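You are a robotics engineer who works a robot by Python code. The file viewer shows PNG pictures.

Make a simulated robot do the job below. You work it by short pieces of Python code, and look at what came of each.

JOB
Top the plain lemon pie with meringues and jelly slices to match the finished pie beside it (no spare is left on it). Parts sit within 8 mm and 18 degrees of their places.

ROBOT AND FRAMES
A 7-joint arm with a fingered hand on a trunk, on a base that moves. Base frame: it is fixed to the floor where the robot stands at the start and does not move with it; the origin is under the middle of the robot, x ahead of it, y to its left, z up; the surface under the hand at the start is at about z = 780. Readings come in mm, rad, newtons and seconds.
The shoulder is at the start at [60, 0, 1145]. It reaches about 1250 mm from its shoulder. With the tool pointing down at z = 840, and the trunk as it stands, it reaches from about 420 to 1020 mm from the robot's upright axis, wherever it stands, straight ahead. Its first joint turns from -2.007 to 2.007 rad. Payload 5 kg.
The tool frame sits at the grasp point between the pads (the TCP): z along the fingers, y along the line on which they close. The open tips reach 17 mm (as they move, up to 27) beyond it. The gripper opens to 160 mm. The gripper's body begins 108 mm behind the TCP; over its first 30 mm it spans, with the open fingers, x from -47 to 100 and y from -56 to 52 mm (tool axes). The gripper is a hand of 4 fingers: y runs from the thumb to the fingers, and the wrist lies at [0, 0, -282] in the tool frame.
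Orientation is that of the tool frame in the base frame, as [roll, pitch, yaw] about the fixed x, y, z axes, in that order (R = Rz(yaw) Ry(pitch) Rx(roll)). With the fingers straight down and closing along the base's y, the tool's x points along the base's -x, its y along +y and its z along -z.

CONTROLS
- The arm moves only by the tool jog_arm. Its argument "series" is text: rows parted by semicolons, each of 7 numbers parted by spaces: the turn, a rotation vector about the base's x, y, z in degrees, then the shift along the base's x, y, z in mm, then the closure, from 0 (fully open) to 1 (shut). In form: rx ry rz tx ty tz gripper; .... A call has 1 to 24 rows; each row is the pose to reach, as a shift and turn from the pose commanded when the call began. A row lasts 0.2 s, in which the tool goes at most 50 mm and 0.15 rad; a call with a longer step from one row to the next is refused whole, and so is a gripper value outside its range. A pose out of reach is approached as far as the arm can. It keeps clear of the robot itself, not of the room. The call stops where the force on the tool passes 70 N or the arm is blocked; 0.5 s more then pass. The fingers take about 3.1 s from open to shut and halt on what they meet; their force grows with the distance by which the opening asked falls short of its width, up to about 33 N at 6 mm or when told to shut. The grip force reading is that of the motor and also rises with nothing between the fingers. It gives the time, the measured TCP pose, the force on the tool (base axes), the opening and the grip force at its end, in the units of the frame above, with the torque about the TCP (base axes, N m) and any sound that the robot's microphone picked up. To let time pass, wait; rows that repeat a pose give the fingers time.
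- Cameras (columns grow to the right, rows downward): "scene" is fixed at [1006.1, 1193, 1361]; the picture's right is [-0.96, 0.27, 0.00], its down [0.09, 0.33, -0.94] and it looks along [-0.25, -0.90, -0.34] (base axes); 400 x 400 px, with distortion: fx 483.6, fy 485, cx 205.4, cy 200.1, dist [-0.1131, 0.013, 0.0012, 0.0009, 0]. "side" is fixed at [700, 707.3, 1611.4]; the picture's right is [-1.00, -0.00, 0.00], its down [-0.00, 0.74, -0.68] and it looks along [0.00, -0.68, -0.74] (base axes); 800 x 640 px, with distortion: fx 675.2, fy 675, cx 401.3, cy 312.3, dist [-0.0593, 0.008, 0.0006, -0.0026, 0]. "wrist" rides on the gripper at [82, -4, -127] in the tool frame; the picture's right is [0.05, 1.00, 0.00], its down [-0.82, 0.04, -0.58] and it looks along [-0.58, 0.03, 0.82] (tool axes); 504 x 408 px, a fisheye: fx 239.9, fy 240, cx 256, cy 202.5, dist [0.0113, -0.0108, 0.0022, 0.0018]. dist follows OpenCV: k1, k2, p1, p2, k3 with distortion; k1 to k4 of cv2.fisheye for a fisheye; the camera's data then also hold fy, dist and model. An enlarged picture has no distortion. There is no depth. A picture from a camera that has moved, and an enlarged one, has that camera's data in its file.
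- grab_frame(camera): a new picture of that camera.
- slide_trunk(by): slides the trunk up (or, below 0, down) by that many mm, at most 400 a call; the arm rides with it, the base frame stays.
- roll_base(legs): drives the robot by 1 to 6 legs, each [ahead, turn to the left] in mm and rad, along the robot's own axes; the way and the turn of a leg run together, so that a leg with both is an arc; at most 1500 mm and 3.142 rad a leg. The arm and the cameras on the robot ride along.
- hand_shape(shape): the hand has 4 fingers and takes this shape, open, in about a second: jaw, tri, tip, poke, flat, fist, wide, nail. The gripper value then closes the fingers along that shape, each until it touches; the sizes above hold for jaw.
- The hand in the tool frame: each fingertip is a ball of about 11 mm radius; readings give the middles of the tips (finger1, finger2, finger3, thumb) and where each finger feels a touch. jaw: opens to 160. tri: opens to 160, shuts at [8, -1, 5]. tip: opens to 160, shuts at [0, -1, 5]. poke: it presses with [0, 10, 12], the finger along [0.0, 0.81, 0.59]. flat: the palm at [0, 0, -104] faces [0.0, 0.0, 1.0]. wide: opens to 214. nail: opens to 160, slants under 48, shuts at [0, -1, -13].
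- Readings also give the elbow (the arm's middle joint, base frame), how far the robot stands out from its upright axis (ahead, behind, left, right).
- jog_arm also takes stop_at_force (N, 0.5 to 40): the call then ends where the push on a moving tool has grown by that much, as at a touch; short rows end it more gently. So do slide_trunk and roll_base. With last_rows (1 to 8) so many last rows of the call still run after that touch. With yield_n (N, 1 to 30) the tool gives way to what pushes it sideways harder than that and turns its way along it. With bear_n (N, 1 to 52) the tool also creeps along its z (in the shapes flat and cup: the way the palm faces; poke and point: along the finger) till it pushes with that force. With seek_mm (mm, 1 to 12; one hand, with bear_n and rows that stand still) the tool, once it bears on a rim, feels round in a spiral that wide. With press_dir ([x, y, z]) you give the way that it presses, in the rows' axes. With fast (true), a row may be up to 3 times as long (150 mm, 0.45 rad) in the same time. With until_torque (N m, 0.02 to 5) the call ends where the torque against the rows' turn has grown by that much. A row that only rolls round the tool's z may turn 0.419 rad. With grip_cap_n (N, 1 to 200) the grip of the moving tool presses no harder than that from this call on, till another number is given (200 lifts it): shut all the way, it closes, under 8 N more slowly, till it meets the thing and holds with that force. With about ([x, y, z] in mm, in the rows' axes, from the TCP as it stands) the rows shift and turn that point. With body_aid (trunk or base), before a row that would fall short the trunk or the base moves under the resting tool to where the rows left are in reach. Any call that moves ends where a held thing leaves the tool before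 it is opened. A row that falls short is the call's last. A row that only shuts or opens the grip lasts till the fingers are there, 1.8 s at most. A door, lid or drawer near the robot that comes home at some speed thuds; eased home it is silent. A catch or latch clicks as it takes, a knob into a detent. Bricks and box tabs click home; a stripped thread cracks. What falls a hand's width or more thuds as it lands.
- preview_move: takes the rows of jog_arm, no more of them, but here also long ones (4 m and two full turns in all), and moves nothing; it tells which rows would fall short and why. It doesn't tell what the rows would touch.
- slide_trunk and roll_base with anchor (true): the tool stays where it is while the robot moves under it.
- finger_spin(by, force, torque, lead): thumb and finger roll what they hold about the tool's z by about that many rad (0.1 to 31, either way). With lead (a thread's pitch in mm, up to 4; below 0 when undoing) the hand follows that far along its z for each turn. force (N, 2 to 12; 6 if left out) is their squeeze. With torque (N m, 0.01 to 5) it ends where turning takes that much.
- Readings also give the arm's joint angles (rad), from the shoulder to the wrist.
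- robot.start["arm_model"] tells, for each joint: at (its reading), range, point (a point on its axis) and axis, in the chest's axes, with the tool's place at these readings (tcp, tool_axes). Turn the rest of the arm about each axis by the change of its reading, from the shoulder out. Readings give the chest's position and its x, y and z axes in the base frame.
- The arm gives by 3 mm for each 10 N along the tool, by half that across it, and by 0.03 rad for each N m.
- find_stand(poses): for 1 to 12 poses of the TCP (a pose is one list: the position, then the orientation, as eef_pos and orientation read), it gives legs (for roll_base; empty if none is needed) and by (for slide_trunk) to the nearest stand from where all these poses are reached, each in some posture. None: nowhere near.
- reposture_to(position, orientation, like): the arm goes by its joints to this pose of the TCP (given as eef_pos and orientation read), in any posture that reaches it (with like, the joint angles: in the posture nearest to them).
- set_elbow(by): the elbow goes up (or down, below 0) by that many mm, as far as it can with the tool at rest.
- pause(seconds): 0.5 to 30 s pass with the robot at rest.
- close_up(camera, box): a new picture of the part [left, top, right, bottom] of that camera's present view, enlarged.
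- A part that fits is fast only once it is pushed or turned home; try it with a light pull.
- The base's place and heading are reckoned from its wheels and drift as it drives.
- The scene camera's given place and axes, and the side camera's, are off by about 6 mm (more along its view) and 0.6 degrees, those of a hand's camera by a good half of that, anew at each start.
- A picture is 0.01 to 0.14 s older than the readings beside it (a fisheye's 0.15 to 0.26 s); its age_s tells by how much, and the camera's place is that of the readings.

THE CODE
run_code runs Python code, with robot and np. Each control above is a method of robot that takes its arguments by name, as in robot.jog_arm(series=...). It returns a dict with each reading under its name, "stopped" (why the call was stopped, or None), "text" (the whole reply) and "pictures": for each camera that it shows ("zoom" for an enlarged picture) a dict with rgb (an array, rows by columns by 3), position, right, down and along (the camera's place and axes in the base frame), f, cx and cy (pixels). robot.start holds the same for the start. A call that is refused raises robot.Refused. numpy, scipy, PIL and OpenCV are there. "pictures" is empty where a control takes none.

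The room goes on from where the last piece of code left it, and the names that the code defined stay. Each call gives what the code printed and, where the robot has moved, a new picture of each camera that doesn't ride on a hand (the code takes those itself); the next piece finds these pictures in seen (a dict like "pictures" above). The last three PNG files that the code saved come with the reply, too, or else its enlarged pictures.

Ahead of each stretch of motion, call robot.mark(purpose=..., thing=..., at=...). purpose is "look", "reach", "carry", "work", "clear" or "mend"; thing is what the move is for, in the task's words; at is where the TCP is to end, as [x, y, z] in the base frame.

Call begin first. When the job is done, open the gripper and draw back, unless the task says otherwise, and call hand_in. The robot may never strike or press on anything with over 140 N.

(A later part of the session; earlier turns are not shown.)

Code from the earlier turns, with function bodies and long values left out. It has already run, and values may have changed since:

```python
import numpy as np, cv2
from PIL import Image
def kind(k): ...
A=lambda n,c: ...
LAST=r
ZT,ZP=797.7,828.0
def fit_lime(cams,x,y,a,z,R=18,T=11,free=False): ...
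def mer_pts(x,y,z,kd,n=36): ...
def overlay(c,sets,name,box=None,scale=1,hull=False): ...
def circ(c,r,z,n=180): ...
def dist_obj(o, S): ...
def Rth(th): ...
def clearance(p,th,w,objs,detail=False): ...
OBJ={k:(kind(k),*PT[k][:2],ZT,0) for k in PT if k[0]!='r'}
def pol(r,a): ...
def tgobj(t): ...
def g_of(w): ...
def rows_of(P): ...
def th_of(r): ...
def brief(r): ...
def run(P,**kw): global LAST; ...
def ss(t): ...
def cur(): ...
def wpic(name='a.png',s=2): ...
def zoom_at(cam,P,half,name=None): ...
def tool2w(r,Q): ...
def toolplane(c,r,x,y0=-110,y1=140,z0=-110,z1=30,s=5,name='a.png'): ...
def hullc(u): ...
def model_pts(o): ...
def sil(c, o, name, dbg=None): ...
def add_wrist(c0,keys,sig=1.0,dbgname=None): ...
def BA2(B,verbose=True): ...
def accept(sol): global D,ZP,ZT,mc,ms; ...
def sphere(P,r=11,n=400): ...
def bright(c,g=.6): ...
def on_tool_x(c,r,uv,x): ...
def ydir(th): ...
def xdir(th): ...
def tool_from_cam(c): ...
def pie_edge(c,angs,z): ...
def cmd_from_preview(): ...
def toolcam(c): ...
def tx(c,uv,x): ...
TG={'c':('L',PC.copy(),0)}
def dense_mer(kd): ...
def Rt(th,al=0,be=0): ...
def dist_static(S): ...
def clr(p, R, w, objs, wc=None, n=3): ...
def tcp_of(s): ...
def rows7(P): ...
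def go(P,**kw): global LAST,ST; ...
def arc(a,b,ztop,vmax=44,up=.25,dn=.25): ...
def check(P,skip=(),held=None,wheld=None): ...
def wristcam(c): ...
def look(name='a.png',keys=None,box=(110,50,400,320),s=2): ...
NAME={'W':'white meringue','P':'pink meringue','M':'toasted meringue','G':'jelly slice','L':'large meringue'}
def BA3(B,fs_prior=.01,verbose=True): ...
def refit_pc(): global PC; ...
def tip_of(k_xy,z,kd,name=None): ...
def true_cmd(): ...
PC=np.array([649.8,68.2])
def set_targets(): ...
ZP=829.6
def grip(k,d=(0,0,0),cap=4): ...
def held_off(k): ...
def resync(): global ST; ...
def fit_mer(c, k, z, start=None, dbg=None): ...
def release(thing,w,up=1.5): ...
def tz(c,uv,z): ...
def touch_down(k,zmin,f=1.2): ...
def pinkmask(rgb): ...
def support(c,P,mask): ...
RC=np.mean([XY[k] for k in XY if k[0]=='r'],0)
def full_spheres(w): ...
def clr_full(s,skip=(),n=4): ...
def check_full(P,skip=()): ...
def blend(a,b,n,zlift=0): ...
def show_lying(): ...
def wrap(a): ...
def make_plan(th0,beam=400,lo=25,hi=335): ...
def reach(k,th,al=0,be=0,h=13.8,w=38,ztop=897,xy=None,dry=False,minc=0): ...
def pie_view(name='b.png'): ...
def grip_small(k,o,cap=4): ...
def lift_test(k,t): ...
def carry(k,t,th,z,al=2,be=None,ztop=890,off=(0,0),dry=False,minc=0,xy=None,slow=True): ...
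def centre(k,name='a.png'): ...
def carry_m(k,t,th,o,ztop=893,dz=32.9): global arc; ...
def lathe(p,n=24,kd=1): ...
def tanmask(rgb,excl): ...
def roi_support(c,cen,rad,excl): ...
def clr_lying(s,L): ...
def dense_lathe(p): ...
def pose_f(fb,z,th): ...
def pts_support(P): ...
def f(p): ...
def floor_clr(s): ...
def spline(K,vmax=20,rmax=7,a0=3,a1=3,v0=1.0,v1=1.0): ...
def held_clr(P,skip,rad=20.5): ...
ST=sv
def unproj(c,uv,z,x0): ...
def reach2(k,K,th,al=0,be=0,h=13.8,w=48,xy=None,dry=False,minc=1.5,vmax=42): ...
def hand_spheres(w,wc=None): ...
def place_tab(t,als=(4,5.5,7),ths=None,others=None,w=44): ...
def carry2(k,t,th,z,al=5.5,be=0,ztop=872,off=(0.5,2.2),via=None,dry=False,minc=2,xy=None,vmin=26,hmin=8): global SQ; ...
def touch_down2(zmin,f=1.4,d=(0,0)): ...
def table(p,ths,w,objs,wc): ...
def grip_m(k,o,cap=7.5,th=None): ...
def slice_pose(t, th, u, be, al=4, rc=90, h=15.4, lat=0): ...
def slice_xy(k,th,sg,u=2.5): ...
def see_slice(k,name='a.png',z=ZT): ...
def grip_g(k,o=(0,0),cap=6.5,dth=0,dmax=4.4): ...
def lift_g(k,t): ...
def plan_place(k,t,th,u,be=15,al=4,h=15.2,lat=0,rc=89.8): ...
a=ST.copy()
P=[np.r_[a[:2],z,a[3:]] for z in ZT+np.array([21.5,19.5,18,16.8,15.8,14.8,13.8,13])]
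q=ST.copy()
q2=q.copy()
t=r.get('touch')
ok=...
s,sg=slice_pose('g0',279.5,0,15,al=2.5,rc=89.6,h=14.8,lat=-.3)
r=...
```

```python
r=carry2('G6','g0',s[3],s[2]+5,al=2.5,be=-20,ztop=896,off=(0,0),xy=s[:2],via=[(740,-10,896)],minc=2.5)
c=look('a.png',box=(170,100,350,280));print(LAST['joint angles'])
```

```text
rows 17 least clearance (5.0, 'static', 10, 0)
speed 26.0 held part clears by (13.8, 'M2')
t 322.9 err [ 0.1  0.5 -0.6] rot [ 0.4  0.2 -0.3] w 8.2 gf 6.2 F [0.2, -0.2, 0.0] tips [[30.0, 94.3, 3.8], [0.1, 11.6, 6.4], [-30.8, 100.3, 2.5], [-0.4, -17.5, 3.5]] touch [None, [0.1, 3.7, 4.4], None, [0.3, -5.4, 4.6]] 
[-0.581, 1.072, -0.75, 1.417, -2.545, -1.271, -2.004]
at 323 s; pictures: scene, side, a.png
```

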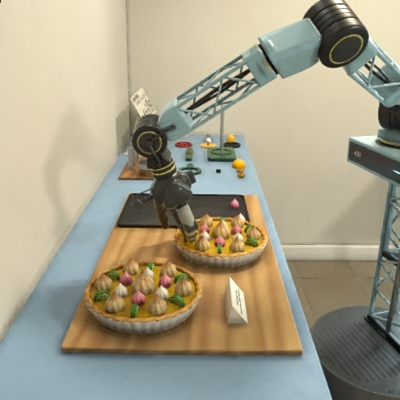

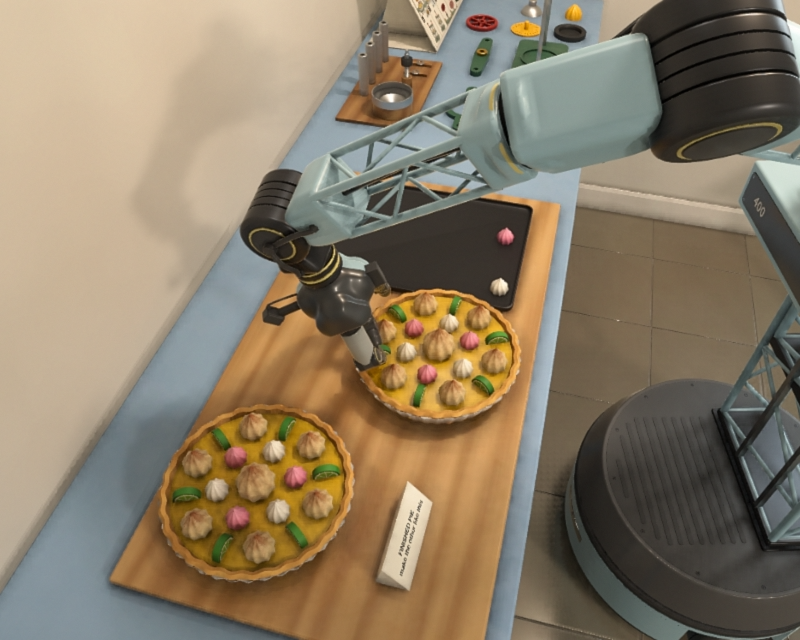

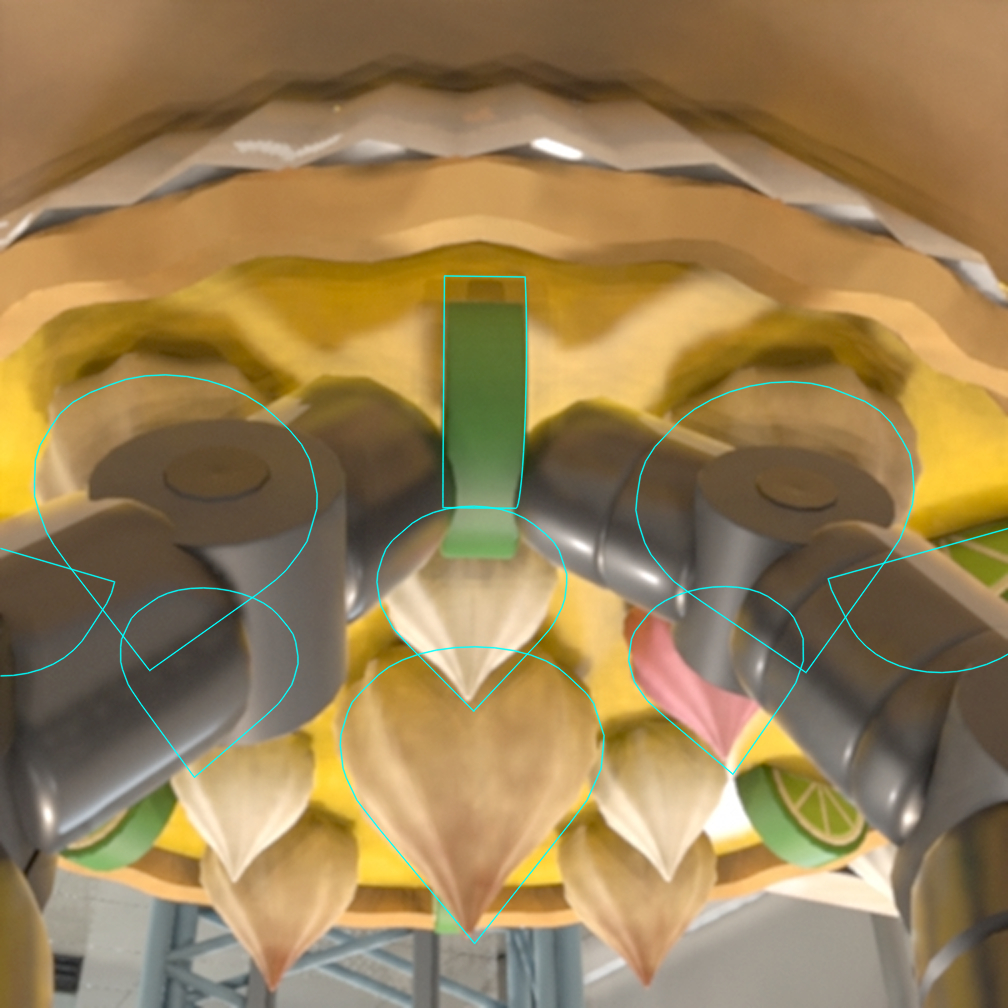

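```python
r=touch_down2(845,1.3,(0.6,0))
release(NAME['G'],13.5,up=.6);LASTPUT='G6'
c=look('a.png',box=(170,100,350,280))
c=pie_view('b.png')
```

```text
STOPPED at [743.36322976  86.22709083 847.67102021]
t 324.7 err [ 0. -0. -0.] rot [ 0.5  0.1 -0.3] w 8.2 gf 5.9 F [-0.1, -0.7, 0.4] tips [[30.0, 94.3, 3.8], [0.1, 11.6, 6.4], [-30.8, 100.3, 2.5], [-0.4, -16.0, 3.9]] touch [None, [-0.2, 4.0, 3.9], None, [-0.1, -6.5, 4.3]] stopped in row 6: the force on the tool changed by as much as was asked; the commanded pose now lies on the row's line, as far along as the tool got
   > stopped in row 6: the force on the tool changed by as much as was asked; the commanded pose now lies on the row's line, as far along as the tool got
down at [743.1  85.6 847.3]
t 326.2 err [-0.3  0.5  1. ] rot [ 0.5  0.1 -0.3] w 14.1 gf 0.2 F [-0.3, 0.0, -0.1] tips [[29.4, 120.7, -11.3], [-0.5, 16.8, 6.0], [-29.6, 118.2, -8.1], [-0.3, -19.2, 2.5]] touch None
at 326 s; pictures: scene, side, a.png, b.png
```

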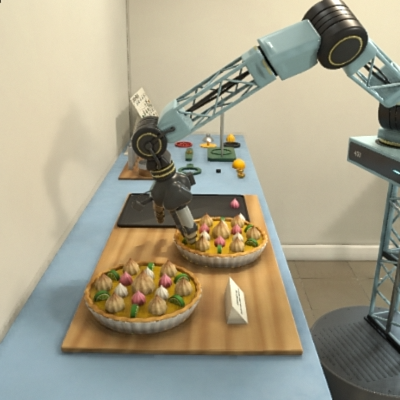

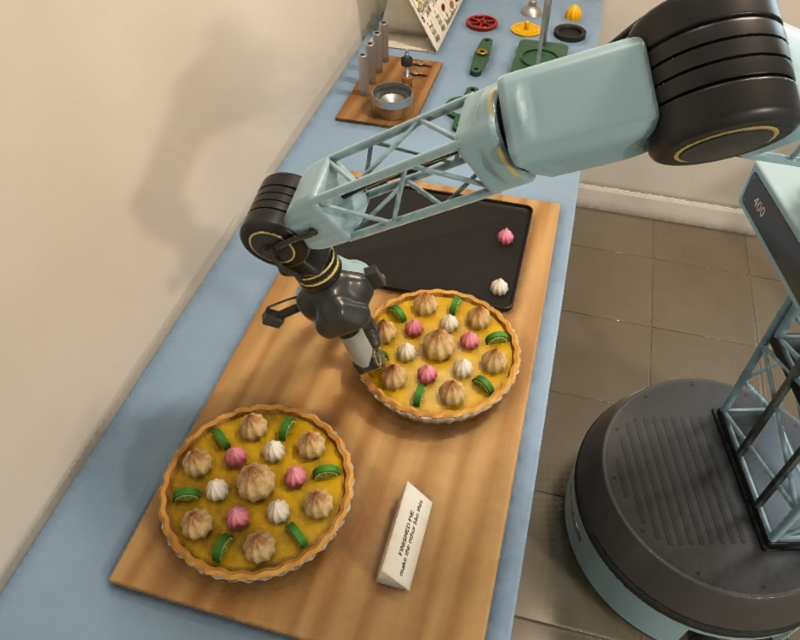

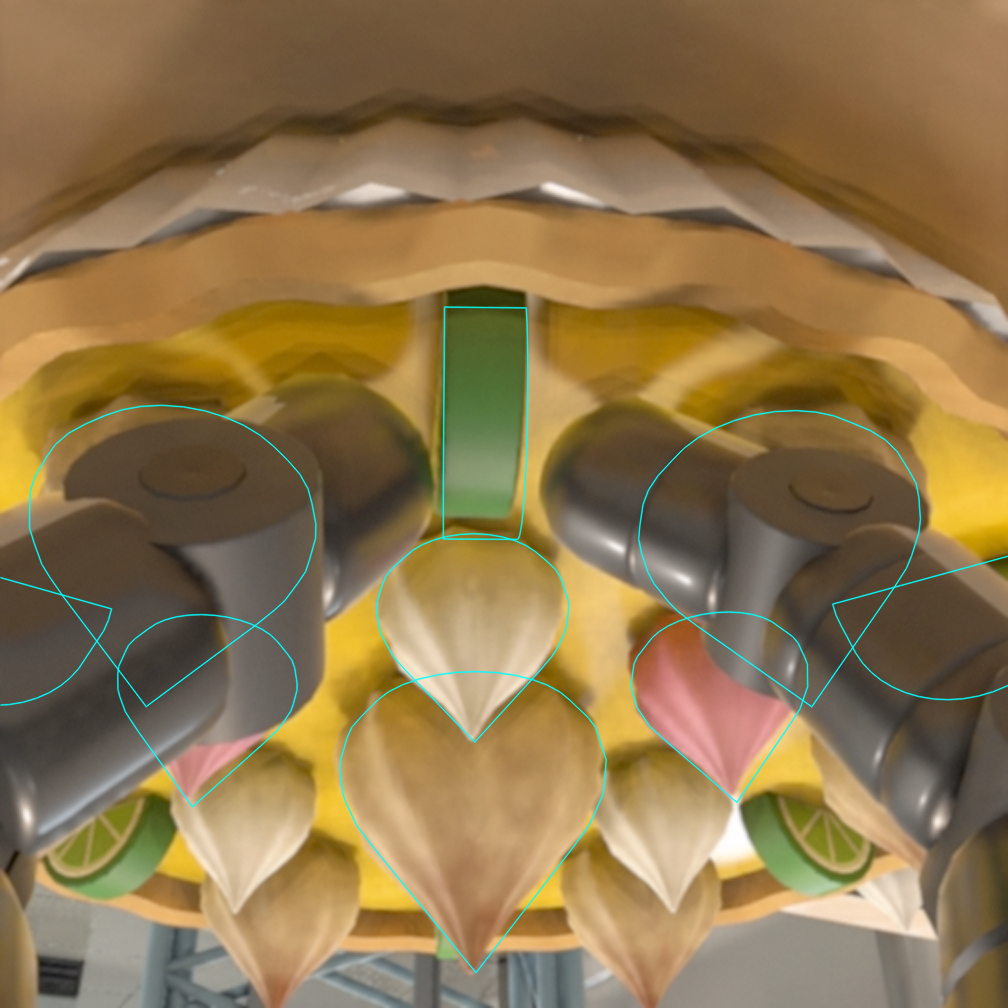

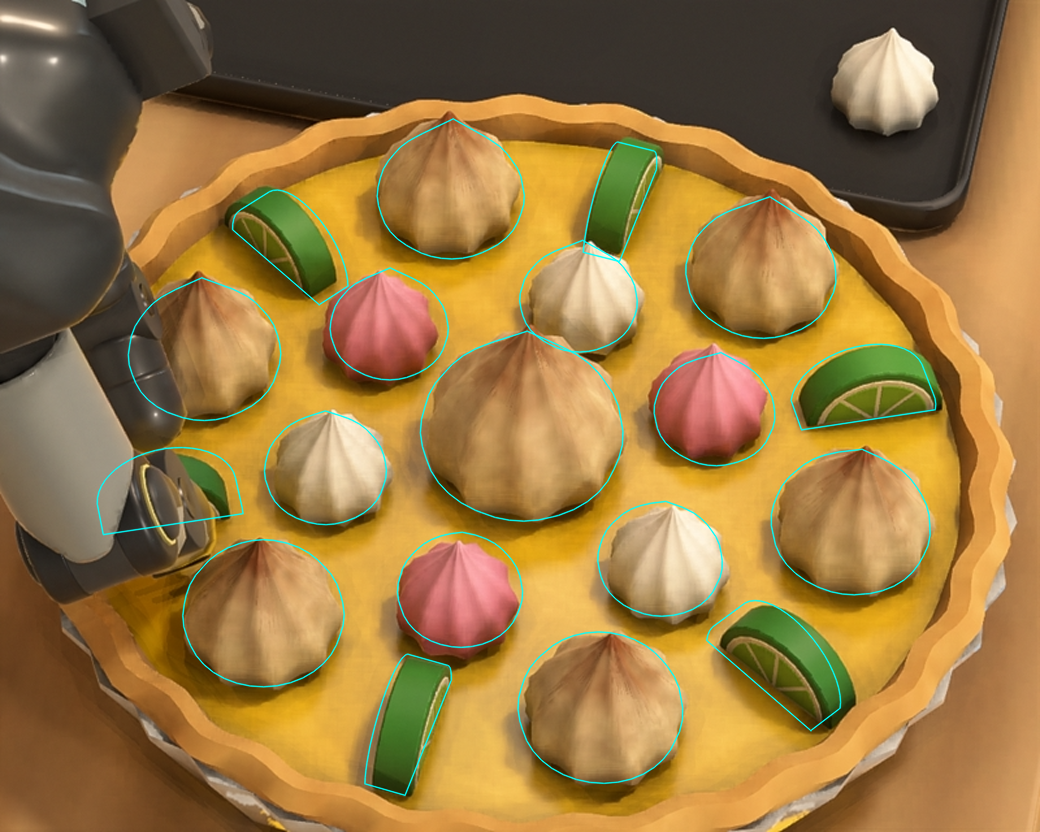

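```python
def pattern(C,rg=89):
    out={}
    for t,(ty,p,a) in TG.items():
        r_={'c':0,'s':50.3,'m':86.3,'g':rg}[t[0]];q=C+r_*ydir(a);out[t]=('G' if ty=='G' else kind(ty),q[0],q[1],ZP,a)
    return out
cr=zoom_at('side',[*RC,ZP+15],72);CR=A('side',cr)
ring=lambda C,r,z:np.array([[*(C+r*ydir(a)),z] for a in range(0,360,4)])
overlay(CR,[model_pts(o) for o in pattern(RC).values()]+[ring(RC,111,ZP),ring(RC,124,ZP+8)],'a.png',None,1.3,True)
cp=zoom_at('side',[*PC,ZP+15],72);CP=A('side',cp)
overlay(CP,[model_pts(o) for o in pattern(PC).values()]+[ring(PC,111,ZP),ring(PC,124,ZP+8)],'b.png',None,1.3,True)
for nm,C,cam in(('ref',RC,CR),('new',PC,CP)):
    for t,o in pattern(C).items():
        if t[0]=='g':
            try:
                p,e=fit_lime([cam],o[1],o[2],np.radians(o[4]),ZP,17.7,10);d=p[:2]-C
                print(nm,t,'r',round(np.hypot(*d),1),'ang',round(np.degrees(np.arctan2(d[1],d[0]))%360,1),'turn',round((p[2]-o[4]+90)%180-90,1),'off',round(np.hypot(*(p[:2]-o[1:3])),1),round(e,2))
            except Exception as ex: print(nm,t,ex)
```

```text
ref g0 r 89.4 ang 10.4 turn -6.3 off 0.4 0.73
ref g1 r 83.4 ang 68.5 turn 1.4 off 6.2 4.27
ref g2 r 89.0 ang 130.2 turn -2.3 off 0.2 0.9
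ref g3 r 88.6 ang 190.0 turn 0.4 off 0.6 0.74
ref g4 r 88.8 ang 250.8 turn 2.4 off 0.9 0.66
ref g5 r 90.1 ang 310.5 turn -3.0 off 1.1 1.11
new g0 r 80.4 ang 1.7 turn 84.5 off 15.3 6.51
new g1 r 89.8 ang 70.7 turn 4.8 off 1.0 0.72
new g2 r 92.2 ang 133.1 turn -8.0 off 5.5 1.47
new g3 r 92.3 ang 190.5 turn 3.5 off 3.4 0.84
new g4 r 94.2 ang 250.3 turn 0.8 off 5.2 1.05
new g5 r 93.8 ang 309.6 turn -10.8 off 4.9 1.11
at 326 s; pictures: a.png, b.png
```

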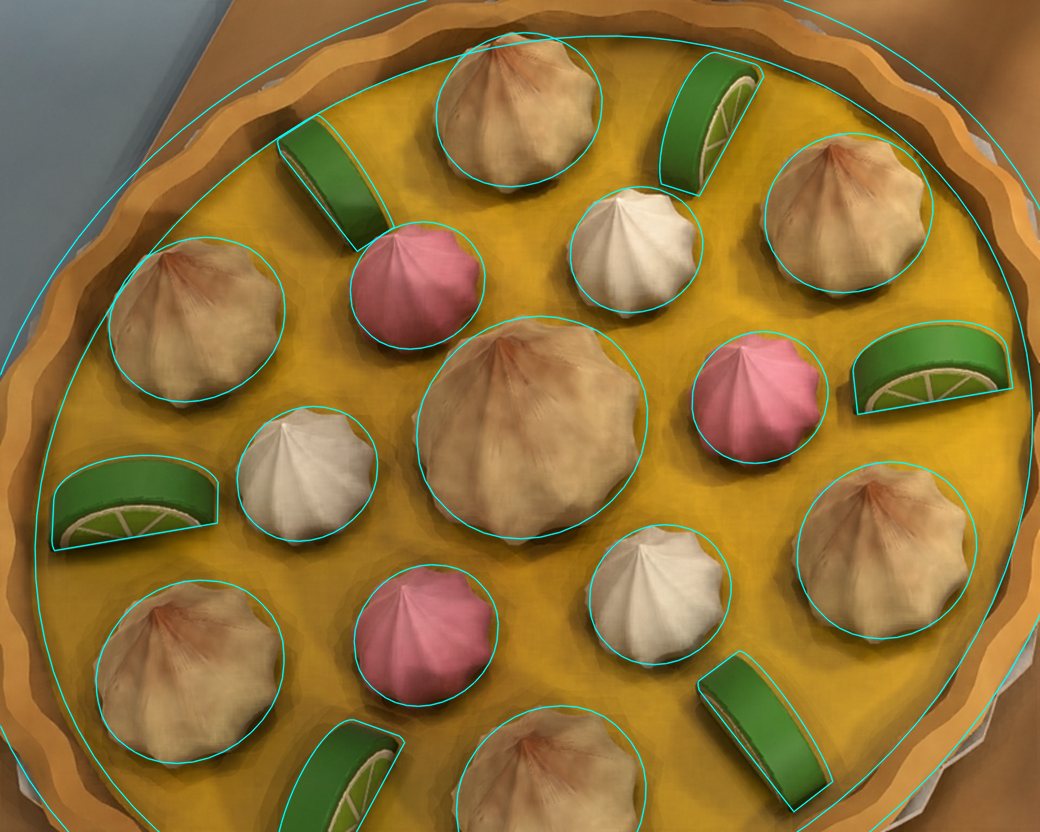

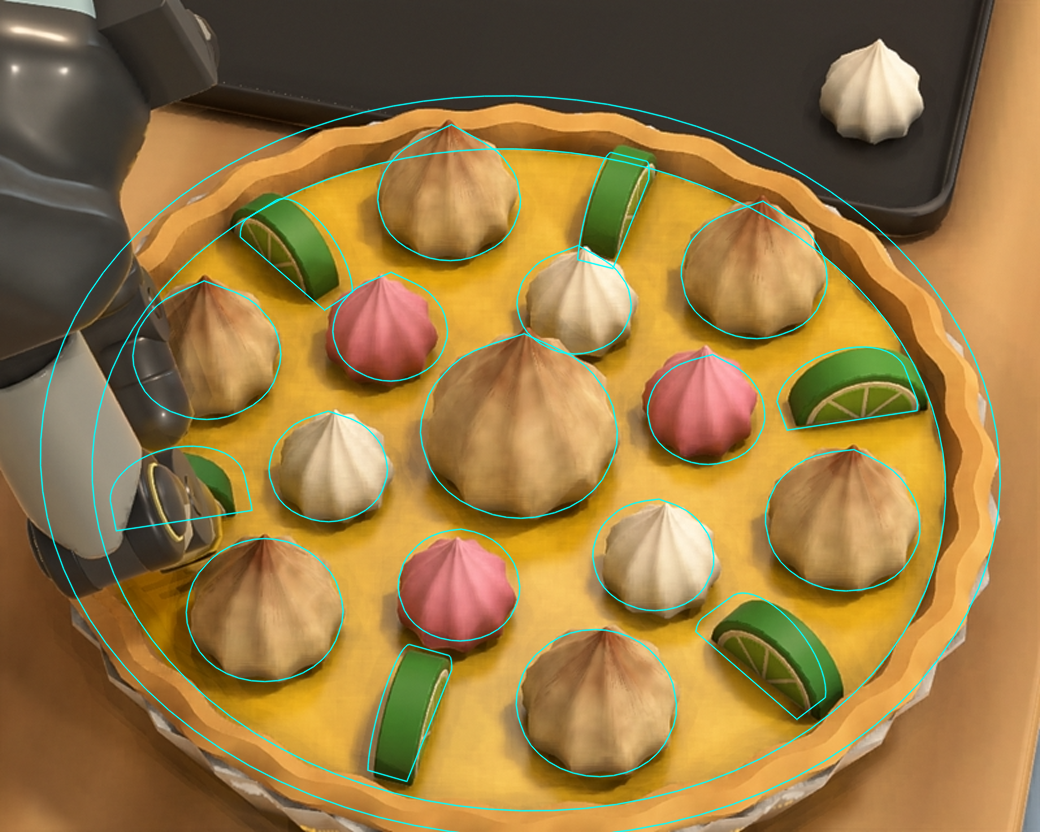

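```python
SQ=False;OBJ['G6']=('G',*(PC+93.3*ydir(10.3)),ZP,10)
d=-.5*ydir(279.5)
e=np.array([735,-110,1000,270,0,0,160.])
K=[ST.copy(),[*(ST[:2]+d),870,279.5,2.5,-20,13.5],[ST[0]+1,ST[1]-4,900,279,2.3,-18,16],[742,35,955,276,1.5,-10,75],e]
P=spline(K,vmax=26,rmax=7,a0=6,a1=4,v0=2,v1=1)
check_full(P[1:],['G6']);check(P)
print(robot.preview_move(series=rows7(P))['text'].split('\n')[0])
robot.mark(purpose='clear',thing='topped lemon pie',at=list(tcp_of(e)[0].round(1)))
r=go(P)
cp=zoom_at('side',[*PC,ZP+15],72);CP=A('side',cp)
overlay(CP,[model_pts(o) for o in pattern(PC).values()]+[ring(PC,111,ZP)],'a.png',None,1.3,True)
cq=zoom_at('scene',[*PC,ZP+15],55);CQ=A('scene',cq)
overlay(CQ,[model_pts(o) for t,o in pattern(PC).items() if t[0]=='g'],'b.png',None,2.5,True)
```

```text
rows 15 least (6.7, 'M4', 6, 0)
rows 16 least clearance (1.5, 'G6', 0, 0)
every row is in reach
t 329.9 err [-0.8 -0.6  1. ] rot [0.1 0.1 0.3] w 72.9 gf 0.0 F [1.2, 0.5, 0.3] tips [[29.3, 125.3, -15.6], [0.0, 48.1, 7.2], [-30.2, 124.6, -14.9], [0.3, -48.7, 3.8]] touch None
at 331 s; pictures: scene, side, a.png, b.png
```

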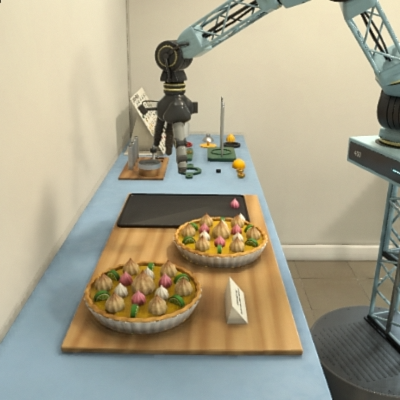

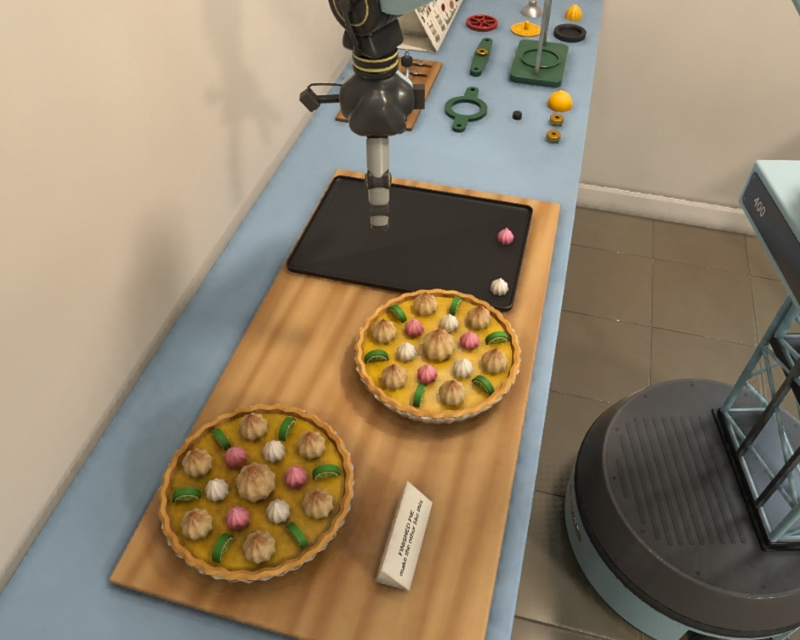

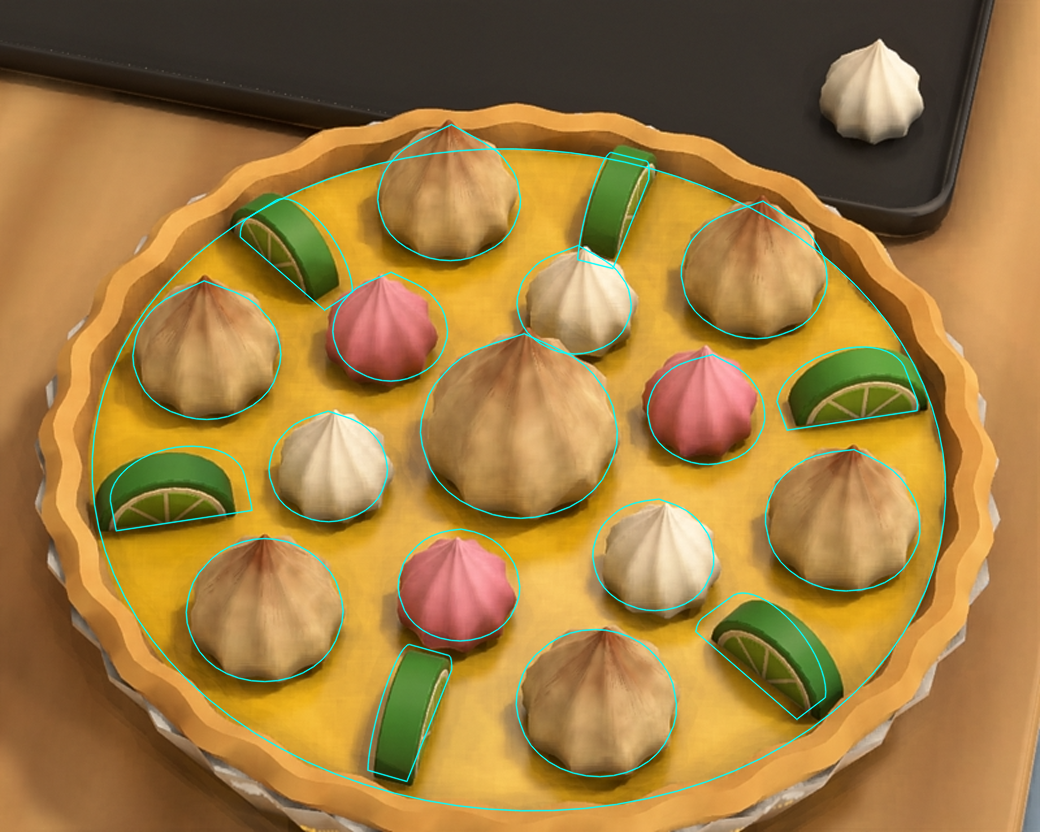

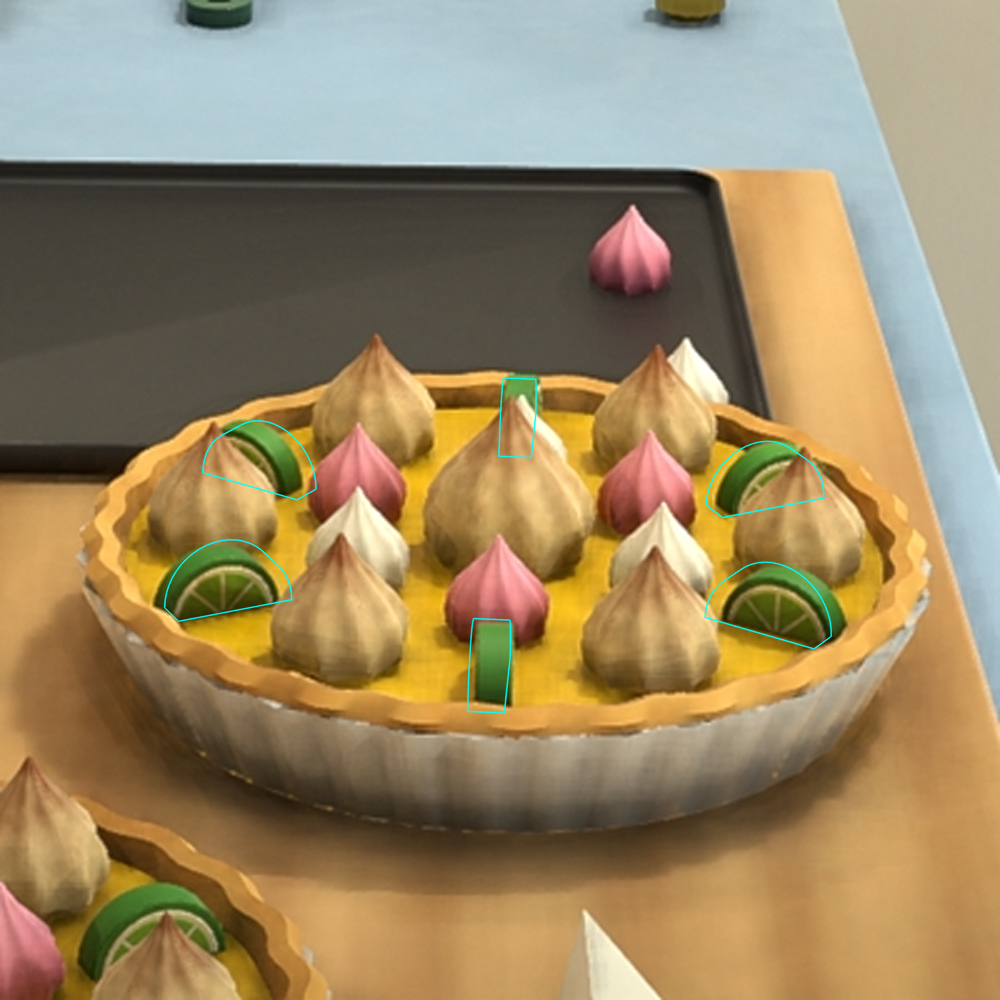

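```python
for t,o in pattern(PC).items():
    if t[0]=='g':
        p,e=fit_lime([CP],o[1],o[2],np.radians(o[4]),ZP,17.7,10)
        print(t,'off',round(np.hypot(*(p[:2]-o[1:3])),1),'turn',round((p[2]-o[4]+90)%180-90,1),round(e,2))
now=robot.grab_frame(camera='side');print(now['text'][:400])
a0=robot.start['pictures']['side']['rgb'];a1=now['pictures']['side']['rgb']
Image.fromarray(np.concatenate([a0,a1],1)).save('a.png')
print(robot.preview_move(series='0 0 0 0 0 0 0')['text'][:400])
```

```text
g0 off 4.1 turn -0.5 0.94
g1 off 1.0 turn 5.0 0.76
g2 off 5.5 turn -7.9 1.45
g3 off 3.3 turn 3.2 0.83
g4 off 5.3 turn 0.9 1.1
g5 off 4.9 turn -9.9 1.05
taken
every row is in reach
fingertips at the last pose, as now bent (base frame): [[765.0, -236.0, 1020.0], [735.0, -201.0, 999.0], [705.0, -237.0, 1020.0], [734.0, -21.0, 1001.0]]
at 331 s; pictures: scene, side, a.png
```

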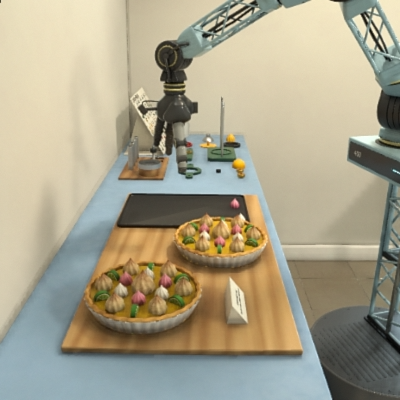

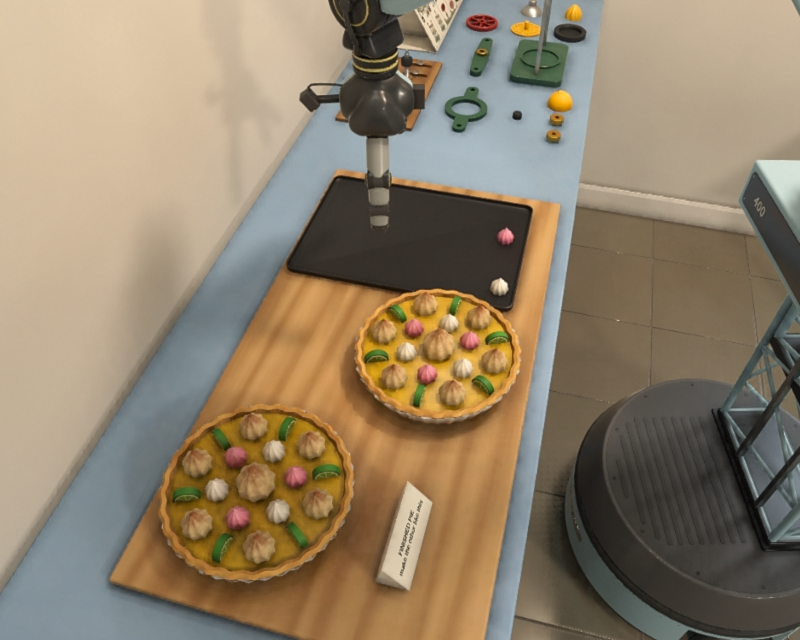

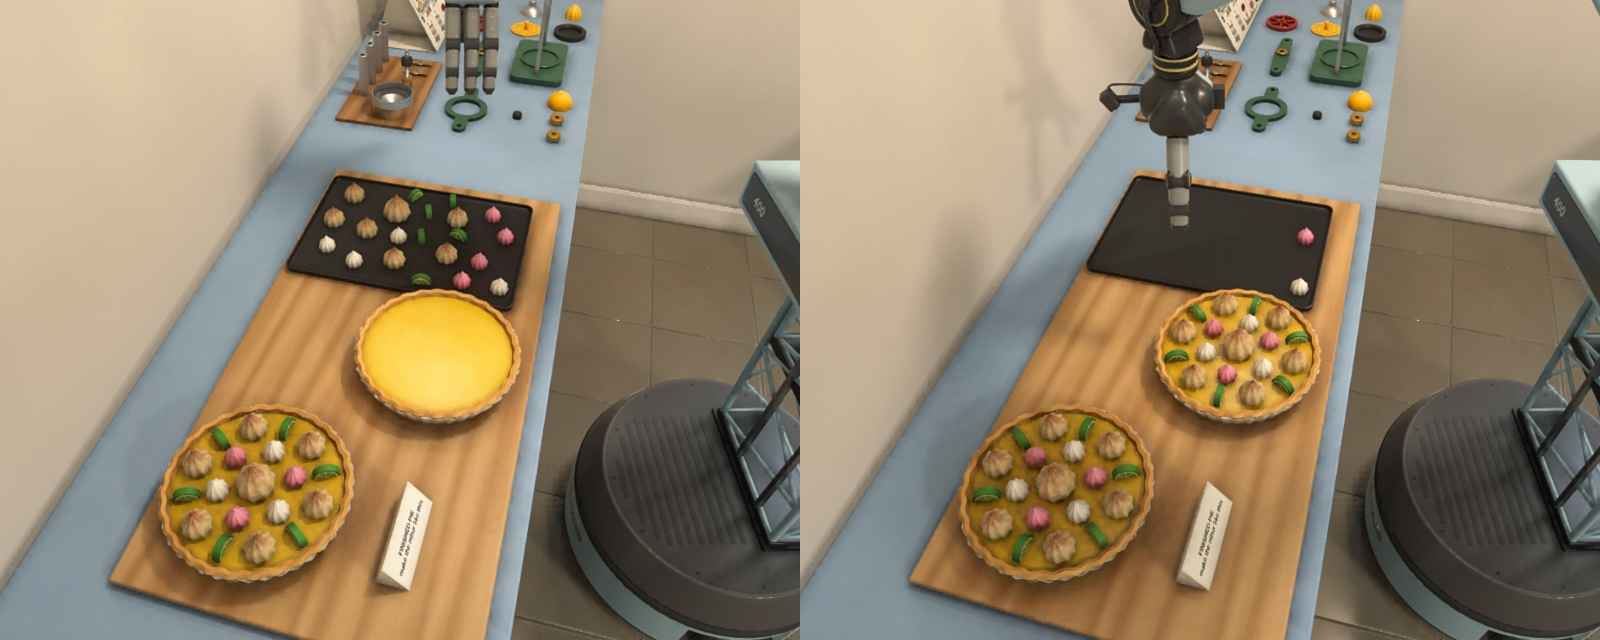

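Request:
hand_in()

```text
Handed in.
```

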